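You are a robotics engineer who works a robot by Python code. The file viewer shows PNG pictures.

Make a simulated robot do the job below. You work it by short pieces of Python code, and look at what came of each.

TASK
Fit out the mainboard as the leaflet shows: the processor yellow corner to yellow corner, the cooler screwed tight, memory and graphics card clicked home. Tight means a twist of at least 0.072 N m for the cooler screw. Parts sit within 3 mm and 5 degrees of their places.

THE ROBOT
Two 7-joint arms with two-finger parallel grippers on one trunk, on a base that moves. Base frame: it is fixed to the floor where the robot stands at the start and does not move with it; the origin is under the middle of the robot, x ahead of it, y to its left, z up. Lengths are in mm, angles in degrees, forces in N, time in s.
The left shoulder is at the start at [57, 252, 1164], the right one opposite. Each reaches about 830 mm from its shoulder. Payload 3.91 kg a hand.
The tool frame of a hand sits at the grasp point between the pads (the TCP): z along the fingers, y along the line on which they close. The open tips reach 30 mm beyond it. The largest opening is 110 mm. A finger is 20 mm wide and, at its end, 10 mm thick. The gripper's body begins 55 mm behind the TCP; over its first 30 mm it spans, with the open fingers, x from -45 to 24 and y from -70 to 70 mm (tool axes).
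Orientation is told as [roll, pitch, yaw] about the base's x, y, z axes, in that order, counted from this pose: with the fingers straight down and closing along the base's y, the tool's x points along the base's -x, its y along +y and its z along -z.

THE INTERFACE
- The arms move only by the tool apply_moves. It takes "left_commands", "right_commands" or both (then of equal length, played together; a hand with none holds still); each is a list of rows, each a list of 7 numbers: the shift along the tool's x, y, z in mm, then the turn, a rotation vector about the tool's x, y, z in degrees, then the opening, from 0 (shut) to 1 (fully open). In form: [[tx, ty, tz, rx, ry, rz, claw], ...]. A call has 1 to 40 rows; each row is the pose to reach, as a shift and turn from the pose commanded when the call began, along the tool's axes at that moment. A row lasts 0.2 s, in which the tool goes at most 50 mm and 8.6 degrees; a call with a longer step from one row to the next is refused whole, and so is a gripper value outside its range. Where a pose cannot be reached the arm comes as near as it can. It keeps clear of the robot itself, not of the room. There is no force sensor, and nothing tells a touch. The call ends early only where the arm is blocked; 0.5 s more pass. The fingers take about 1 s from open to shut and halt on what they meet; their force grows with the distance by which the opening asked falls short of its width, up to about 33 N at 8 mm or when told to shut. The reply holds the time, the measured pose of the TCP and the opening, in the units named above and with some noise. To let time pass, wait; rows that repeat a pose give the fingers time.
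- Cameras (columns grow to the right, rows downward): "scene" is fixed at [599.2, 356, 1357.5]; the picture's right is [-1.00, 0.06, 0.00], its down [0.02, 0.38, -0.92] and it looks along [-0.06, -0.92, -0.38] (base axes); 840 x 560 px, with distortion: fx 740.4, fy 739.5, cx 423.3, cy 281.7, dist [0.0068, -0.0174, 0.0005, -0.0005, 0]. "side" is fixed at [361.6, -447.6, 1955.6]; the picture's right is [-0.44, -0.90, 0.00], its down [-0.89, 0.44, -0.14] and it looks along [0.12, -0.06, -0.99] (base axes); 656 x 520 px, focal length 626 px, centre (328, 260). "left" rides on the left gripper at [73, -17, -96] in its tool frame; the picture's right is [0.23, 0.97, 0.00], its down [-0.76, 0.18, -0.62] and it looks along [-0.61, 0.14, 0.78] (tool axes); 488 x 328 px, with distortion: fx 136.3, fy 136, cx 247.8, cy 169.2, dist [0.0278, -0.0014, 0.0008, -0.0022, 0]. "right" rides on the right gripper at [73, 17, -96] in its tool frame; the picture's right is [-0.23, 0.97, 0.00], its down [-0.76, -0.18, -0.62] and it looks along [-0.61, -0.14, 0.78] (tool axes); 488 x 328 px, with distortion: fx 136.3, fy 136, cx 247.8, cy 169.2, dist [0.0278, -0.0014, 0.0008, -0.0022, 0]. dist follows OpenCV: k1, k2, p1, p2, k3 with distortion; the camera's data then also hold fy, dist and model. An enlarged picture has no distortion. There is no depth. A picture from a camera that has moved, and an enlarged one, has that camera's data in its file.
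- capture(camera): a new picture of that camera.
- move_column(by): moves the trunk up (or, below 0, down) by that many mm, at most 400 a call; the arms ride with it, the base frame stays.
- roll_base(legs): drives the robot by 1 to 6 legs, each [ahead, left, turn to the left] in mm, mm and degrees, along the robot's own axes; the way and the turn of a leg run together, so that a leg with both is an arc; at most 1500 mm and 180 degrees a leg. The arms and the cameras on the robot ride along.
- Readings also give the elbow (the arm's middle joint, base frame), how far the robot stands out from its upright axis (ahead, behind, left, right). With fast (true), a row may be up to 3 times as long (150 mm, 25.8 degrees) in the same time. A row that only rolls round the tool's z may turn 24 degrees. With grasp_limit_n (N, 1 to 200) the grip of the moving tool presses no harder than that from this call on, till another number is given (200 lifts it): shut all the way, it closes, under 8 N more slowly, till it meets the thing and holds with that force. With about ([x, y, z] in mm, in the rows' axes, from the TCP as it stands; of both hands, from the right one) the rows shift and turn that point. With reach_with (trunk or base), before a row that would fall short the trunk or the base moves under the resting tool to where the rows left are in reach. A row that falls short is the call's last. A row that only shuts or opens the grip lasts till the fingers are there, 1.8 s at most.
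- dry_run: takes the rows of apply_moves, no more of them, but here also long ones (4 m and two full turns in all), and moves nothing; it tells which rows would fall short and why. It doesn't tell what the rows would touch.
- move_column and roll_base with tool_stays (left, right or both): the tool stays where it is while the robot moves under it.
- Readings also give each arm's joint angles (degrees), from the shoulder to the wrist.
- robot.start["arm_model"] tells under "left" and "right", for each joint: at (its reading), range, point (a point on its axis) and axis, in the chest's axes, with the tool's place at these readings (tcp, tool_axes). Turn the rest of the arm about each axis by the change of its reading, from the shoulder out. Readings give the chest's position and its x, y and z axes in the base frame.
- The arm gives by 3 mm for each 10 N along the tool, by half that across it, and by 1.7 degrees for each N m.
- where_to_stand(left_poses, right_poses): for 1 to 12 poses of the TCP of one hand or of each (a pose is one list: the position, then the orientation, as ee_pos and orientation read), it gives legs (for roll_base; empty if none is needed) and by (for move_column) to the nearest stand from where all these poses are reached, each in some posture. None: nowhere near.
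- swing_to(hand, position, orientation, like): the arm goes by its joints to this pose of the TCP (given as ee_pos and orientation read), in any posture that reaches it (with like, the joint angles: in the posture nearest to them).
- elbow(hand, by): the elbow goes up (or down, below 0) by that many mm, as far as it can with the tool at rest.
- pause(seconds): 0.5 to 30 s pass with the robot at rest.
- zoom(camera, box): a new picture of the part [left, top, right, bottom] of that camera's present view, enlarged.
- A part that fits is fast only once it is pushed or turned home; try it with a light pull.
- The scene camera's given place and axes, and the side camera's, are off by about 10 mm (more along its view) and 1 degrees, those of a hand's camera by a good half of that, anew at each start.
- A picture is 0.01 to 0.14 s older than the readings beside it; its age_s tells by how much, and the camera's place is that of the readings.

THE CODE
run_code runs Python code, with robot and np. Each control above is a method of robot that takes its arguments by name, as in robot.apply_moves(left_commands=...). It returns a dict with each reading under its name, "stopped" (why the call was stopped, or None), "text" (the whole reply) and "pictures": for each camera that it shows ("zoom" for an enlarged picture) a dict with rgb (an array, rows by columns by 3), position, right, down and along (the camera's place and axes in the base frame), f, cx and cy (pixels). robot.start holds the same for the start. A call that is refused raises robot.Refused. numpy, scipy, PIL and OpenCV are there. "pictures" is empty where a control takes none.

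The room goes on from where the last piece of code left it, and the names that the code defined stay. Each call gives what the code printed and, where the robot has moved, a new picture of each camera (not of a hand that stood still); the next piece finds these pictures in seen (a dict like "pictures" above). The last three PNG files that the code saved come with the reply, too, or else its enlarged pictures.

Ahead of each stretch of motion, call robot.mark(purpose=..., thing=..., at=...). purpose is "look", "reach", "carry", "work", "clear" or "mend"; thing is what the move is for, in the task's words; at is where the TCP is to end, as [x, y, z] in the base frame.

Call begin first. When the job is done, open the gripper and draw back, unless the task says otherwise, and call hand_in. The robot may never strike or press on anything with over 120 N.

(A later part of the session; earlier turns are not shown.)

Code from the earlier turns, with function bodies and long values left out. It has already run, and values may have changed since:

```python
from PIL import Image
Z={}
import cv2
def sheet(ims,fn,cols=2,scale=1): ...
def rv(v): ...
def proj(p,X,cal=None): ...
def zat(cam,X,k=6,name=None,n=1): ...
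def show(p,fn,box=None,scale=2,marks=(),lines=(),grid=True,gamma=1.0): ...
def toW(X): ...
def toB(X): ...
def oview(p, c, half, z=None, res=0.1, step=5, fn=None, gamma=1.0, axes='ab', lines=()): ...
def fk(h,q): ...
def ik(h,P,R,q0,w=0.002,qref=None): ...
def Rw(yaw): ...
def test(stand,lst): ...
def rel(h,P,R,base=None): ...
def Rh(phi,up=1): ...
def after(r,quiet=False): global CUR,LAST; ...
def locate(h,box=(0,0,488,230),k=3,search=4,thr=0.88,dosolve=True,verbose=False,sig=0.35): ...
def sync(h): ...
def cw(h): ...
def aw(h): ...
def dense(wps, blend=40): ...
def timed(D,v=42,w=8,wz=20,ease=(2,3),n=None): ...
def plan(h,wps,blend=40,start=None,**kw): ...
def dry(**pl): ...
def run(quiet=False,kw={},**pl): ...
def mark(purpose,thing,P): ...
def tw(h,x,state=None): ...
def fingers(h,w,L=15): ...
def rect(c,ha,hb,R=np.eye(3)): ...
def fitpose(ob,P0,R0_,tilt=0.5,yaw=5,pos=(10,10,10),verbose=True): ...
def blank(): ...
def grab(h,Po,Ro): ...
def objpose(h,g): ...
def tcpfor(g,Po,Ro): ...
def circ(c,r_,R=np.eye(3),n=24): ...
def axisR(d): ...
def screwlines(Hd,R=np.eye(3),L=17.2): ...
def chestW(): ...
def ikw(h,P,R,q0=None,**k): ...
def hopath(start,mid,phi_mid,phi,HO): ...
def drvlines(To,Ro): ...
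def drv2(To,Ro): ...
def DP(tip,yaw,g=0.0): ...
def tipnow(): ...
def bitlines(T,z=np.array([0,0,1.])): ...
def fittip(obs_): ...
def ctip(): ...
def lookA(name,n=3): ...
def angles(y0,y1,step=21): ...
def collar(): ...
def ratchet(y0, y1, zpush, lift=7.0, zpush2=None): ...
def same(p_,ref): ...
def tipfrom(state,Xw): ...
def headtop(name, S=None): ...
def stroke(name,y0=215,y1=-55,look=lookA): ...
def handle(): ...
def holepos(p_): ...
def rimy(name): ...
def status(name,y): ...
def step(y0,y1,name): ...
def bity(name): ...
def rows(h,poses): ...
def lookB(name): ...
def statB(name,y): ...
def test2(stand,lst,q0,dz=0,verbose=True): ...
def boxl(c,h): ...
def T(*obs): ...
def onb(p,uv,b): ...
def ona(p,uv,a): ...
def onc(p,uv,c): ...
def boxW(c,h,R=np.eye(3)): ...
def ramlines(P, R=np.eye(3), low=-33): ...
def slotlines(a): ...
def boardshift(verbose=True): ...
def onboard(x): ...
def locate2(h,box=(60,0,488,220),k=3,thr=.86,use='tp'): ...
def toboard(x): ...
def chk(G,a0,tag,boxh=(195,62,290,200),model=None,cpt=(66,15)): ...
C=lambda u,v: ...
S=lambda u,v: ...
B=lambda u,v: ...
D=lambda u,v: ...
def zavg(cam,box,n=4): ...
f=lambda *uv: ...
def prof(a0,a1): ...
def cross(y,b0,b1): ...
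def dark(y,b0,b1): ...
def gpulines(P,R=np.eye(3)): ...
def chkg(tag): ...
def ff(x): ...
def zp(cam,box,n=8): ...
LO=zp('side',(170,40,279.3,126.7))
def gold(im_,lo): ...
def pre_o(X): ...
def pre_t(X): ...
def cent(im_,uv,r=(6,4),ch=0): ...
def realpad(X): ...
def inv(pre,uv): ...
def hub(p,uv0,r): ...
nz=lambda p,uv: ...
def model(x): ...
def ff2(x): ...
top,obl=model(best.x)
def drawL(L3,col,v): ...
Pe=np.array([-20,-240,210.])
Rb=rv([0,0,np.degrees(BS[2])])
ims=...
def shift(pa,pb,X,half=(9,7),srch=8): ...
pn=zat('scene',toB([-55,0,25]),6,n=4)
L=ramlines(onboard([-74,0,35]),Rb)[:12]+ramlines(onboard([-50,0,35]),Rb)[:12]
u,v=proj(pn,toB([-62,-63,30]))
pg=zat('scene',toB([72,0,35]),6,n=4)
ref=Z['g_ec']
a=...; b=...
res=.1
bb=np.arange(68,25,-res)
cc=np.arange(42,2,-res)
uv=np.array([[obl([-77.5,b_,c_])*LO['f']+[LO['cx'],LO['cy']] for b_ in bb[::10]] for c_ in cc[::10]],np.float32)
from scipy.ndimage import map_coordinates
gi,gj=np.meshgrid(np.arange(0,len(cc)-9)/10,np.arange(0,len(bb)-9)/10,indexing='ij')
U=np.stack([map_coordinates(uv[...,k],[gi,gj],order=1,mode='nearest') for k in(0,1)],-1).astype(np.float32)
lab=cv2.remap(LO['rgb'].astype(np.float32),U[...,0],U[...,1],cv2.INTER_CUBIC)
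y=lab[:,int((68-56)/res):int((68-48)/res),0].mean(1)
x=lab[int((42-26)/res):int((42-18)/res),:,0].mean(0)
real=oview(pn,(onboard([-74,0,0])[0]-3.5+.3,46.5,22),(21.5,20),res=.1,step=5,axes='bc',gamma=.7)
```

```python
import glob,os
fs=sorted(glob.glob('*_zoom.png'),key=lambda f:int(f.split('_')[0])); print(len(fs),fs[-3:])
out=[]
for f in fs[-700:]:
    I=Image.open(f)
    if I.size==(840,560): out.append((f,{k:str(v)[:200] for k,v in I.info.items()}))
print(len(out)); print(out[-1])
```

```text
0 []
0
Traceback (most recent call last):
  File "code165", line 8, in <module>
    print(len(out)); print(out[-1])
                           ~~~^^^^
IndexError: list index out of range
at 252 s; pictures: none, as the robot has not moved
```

```python
g14=13.7/110; Pp=np.array([-61.7,-0.6,65.3]); Rp=Rw(90.1)
mark('mend','memory',Pp)
pr=plan('right',[(Pp+[0,0,42],Rp,g14),(Pp+[0,0,4],Rp,g14)],blend=22,v=38,ease=(2,4))
pr+=[(Pp+[0,0,z],Rp,g14) for z in(1,-2,-6,-10,-14,-17,-17)]
for x in pr: print(np.round(x[0],1),round(x[2]*110))
d=dry(right=pr)
if 'every row' in d['text']: r=run(right=pr)
def ramrel():
    pn=zat('scene',toB([-55,0,25]),6,n=4)
    for nm,ref,X,Y in(('inner',Z['r1gc'],[-50.2,66.3,33],[-50,69.7,14.5]),('outer',Z['r2dc'],[-74.2,65.8,33],[-74.4,69.2,14.5])):
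        a,sa=shift(ref,pn,X,(9,8)); b,sb=shift(ref,pn,Y,(24,9))
        print(nm,'against first pressed state: da %.2f dc %.2f'%(-(a-b)[0]/4.65,-(a-b)[1]/4.2),round(sa,2),round(sb,2))
    show(pn,'a.png',box=(250,40,650,540),scale=2,gamma=.7); return pn
pn=ramrel()
```

```text
[ -22.  -228.8  205.2] 85
[ -25.9 -206.3  195.5] 78
[ -31.7 -172.6  181.1] 67
[ -37.6 -138.9  166.6] 57
[ -43.5 -105.2  152.2] 46
[-49.3 -71.5 137.7] 36
[-55.2 -37.9 123.3] 25
[-59.8 -11.5 110.5] 17
[-61.6  -1.1  91.6] 14
[-61.7  -0.6  76.7] 14
[-61.7  -0.6  69.3] 14
[-61.7  -0.6  66.3] 14
[-61.7  -0.6  63.3] 14
[-61.7  -0.6  59.3] 14
[-61.7  -0.6  55.3] 14
[-61.7  -0.6  51.3] 14
[-61.7  -0.6  48.3] 14
[-61.7  -0.6  48.3] 14
dry: every row is in reach
right 18 rows; W [-62.37   0.56  66.69] ori [-0.2  -0.2  89.91] minus cmd [-0.67  1.16 18.39] [ 0.2  -0.2  -0.19] w 14.6 q [112.0, 16.0, -90.0, 107.0, 87.0, -89.0, 1.0] t 255.3
inner against first pressed state: da 0.04 dc 0.16 0.97 1.0
outer against first pressed state: da -0.36 dc -0.04 0.92 0.99
at 255 s; pictures: scene, right, side, a.png
```

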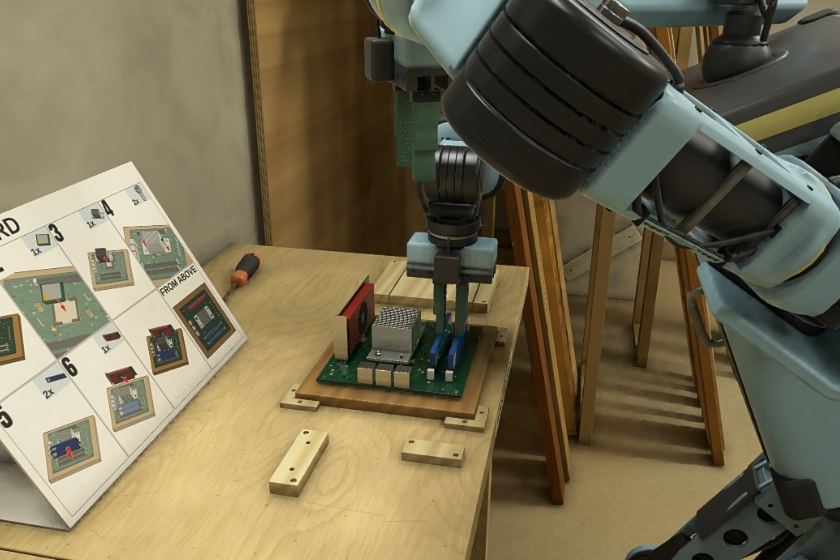

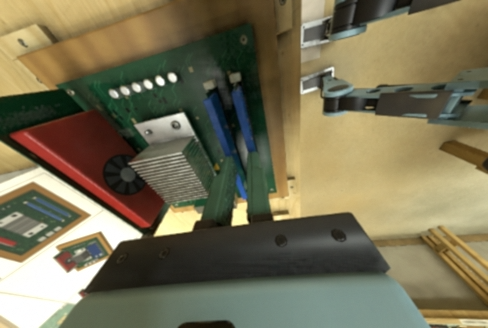

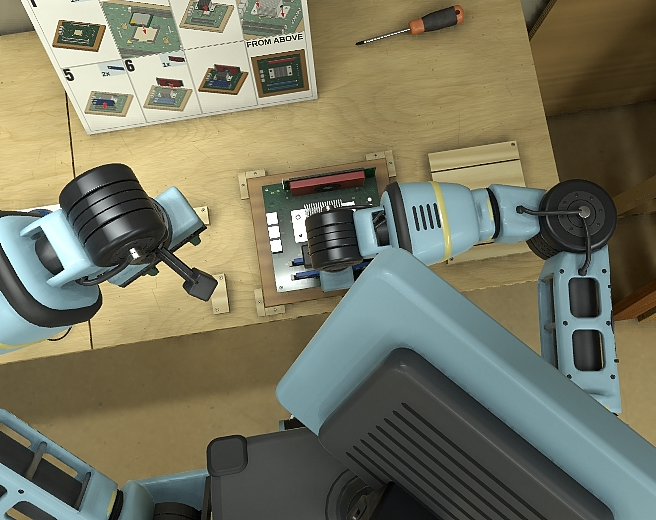

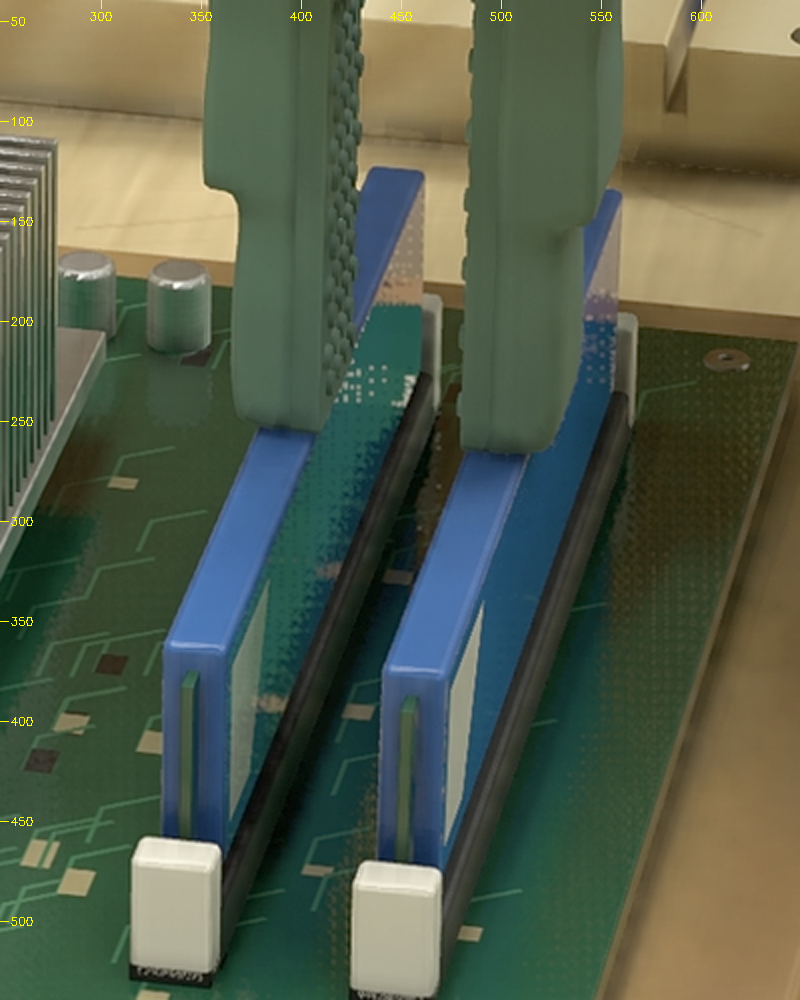

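```python
P,R=cw('right')
mark('clear','memory',Pe)
st=(Pp+[-0.3,0,2],Rp,g14)
pr=[(Pp+[-0.1,0,-9],Rp,g14),st]+plan('right',[(Pp+[0,0,50],Rp,g14),(Pe,Rw(85),0.8)],blend=25,start=st,v=38,ease=(2,3))
d=dry(right=pr)
if 'every row' in d['text']: r=run(right=pr)
pn=ramrel()
BS=boardshift(); Rb=rv([0,0,np.degrees(BS[2])])
L=gpulines(onboard([78,0,70]),Rb)[:48]+ramlines(onboard([-74,0,35.2]),Rb)[:12]+ramlines(onboard([-50,0,35.2]),Rb)[:12]
pf=zat('scene',toB([5,0,28]),4.4,n=3); show(pf,'b.png',scale=1.7,gamma=.75,lines=L)
```

```text
dry: every row is in reach
right 13 rows; W [ -19.86 -240.2   210.99] ori [-0.1  -0.3  85.21] minus cmd [ 0.14 -0.2   0.99] [ 0.29 -0.13  0.21] w 87.9 q [122.0, 52.0, -78.0, 111.0, 101.0, -105.0, -24.0] t 258.6
inner against first pressed state: da 0.07 dc 0.08 0.95 1.0
outer against first pressed state: da -0.25 dc 0.04 0.94 0.99
27 marks; shift [-0.14 -0.53] turn 0.06708463170140702 rms 1.2188221149086718
at 259 s; pictures: scene, right, side, a.png, b.png
```

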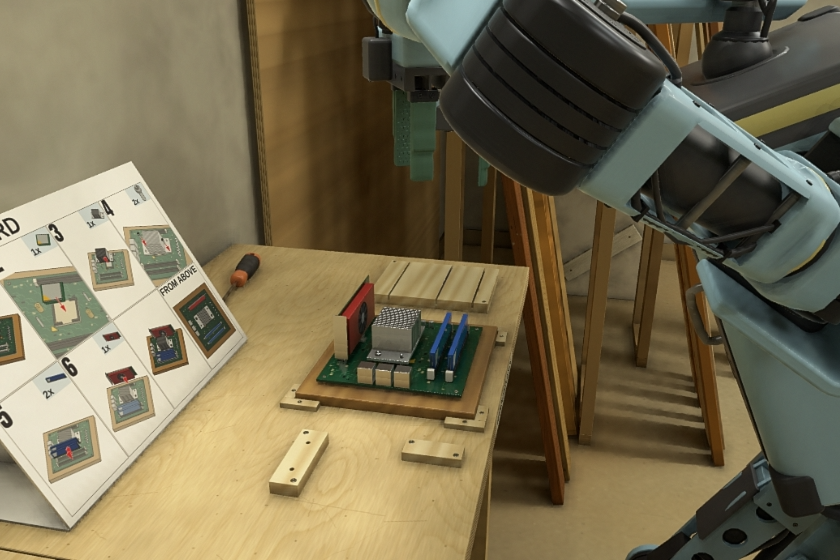

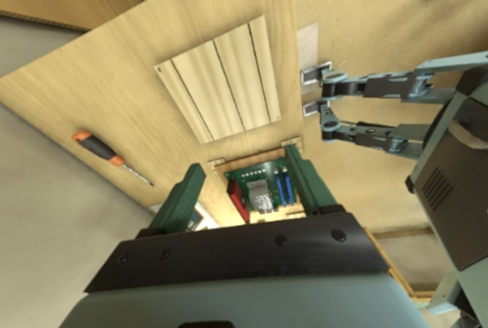

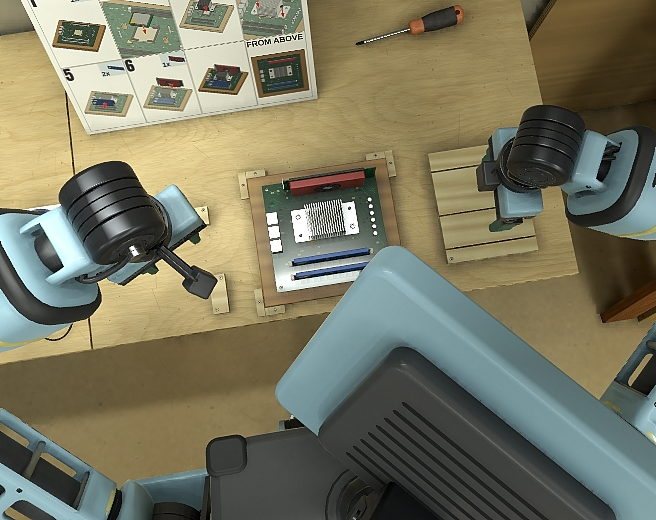

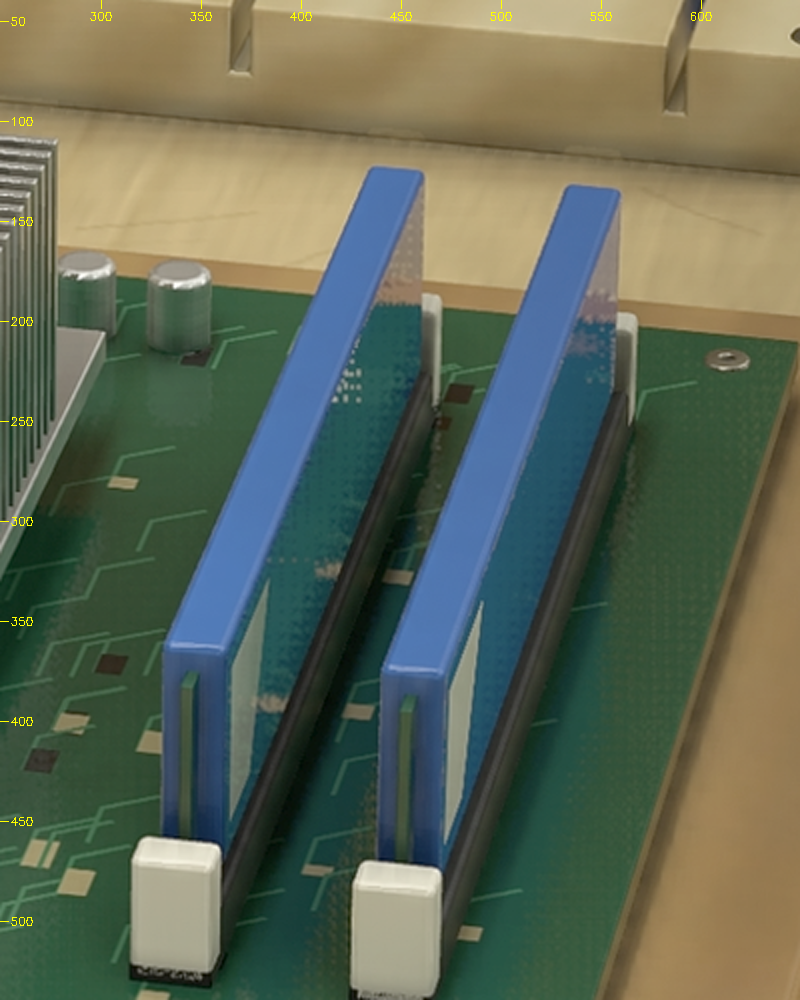

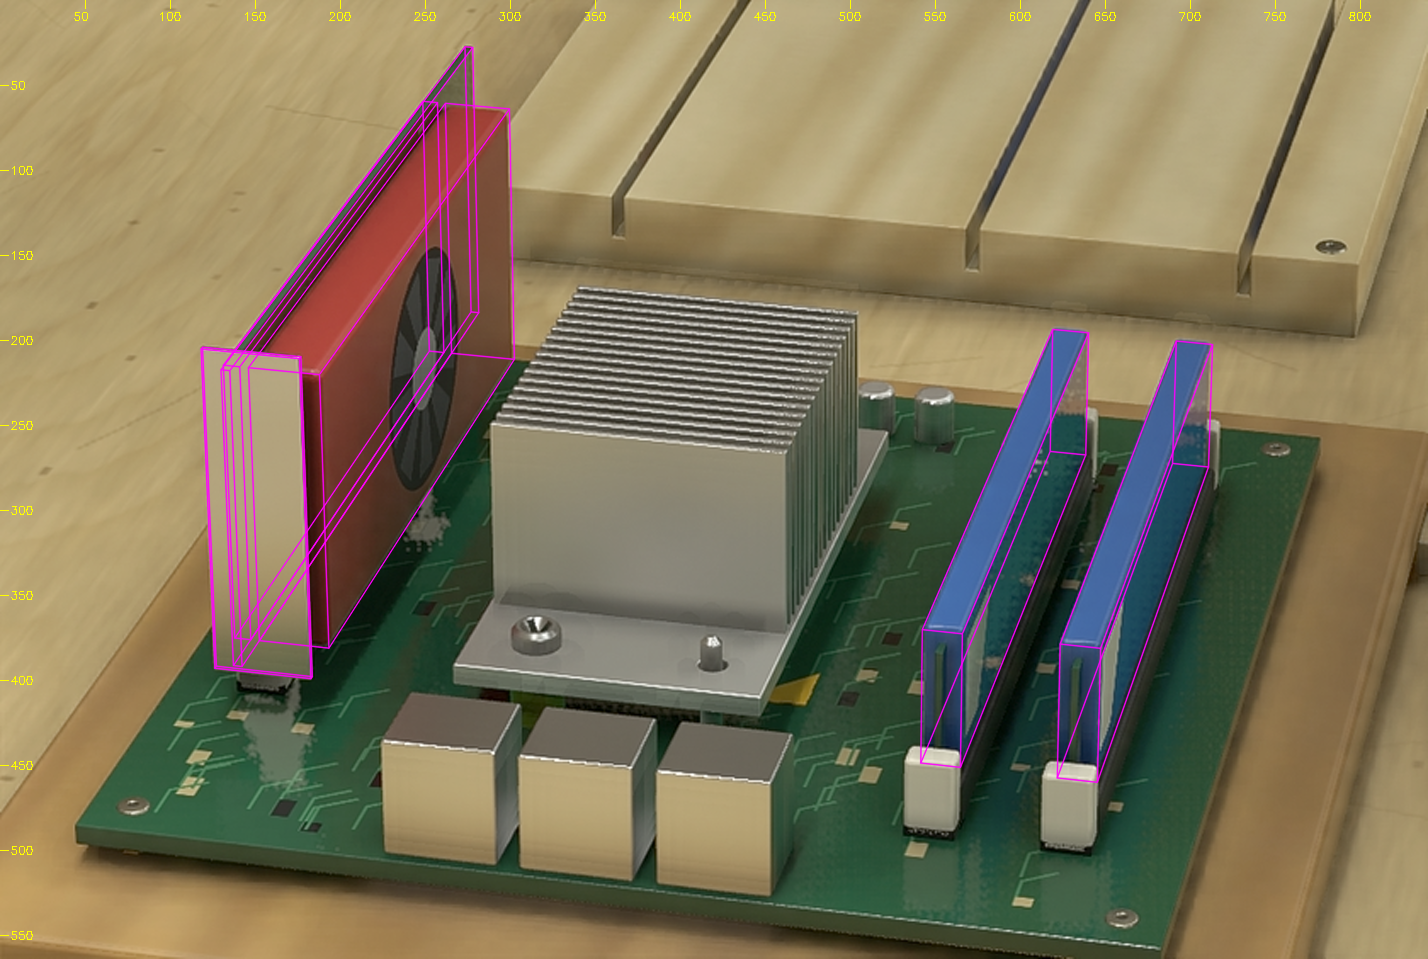

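Request:
hand_in()

```text
Handed in.
```

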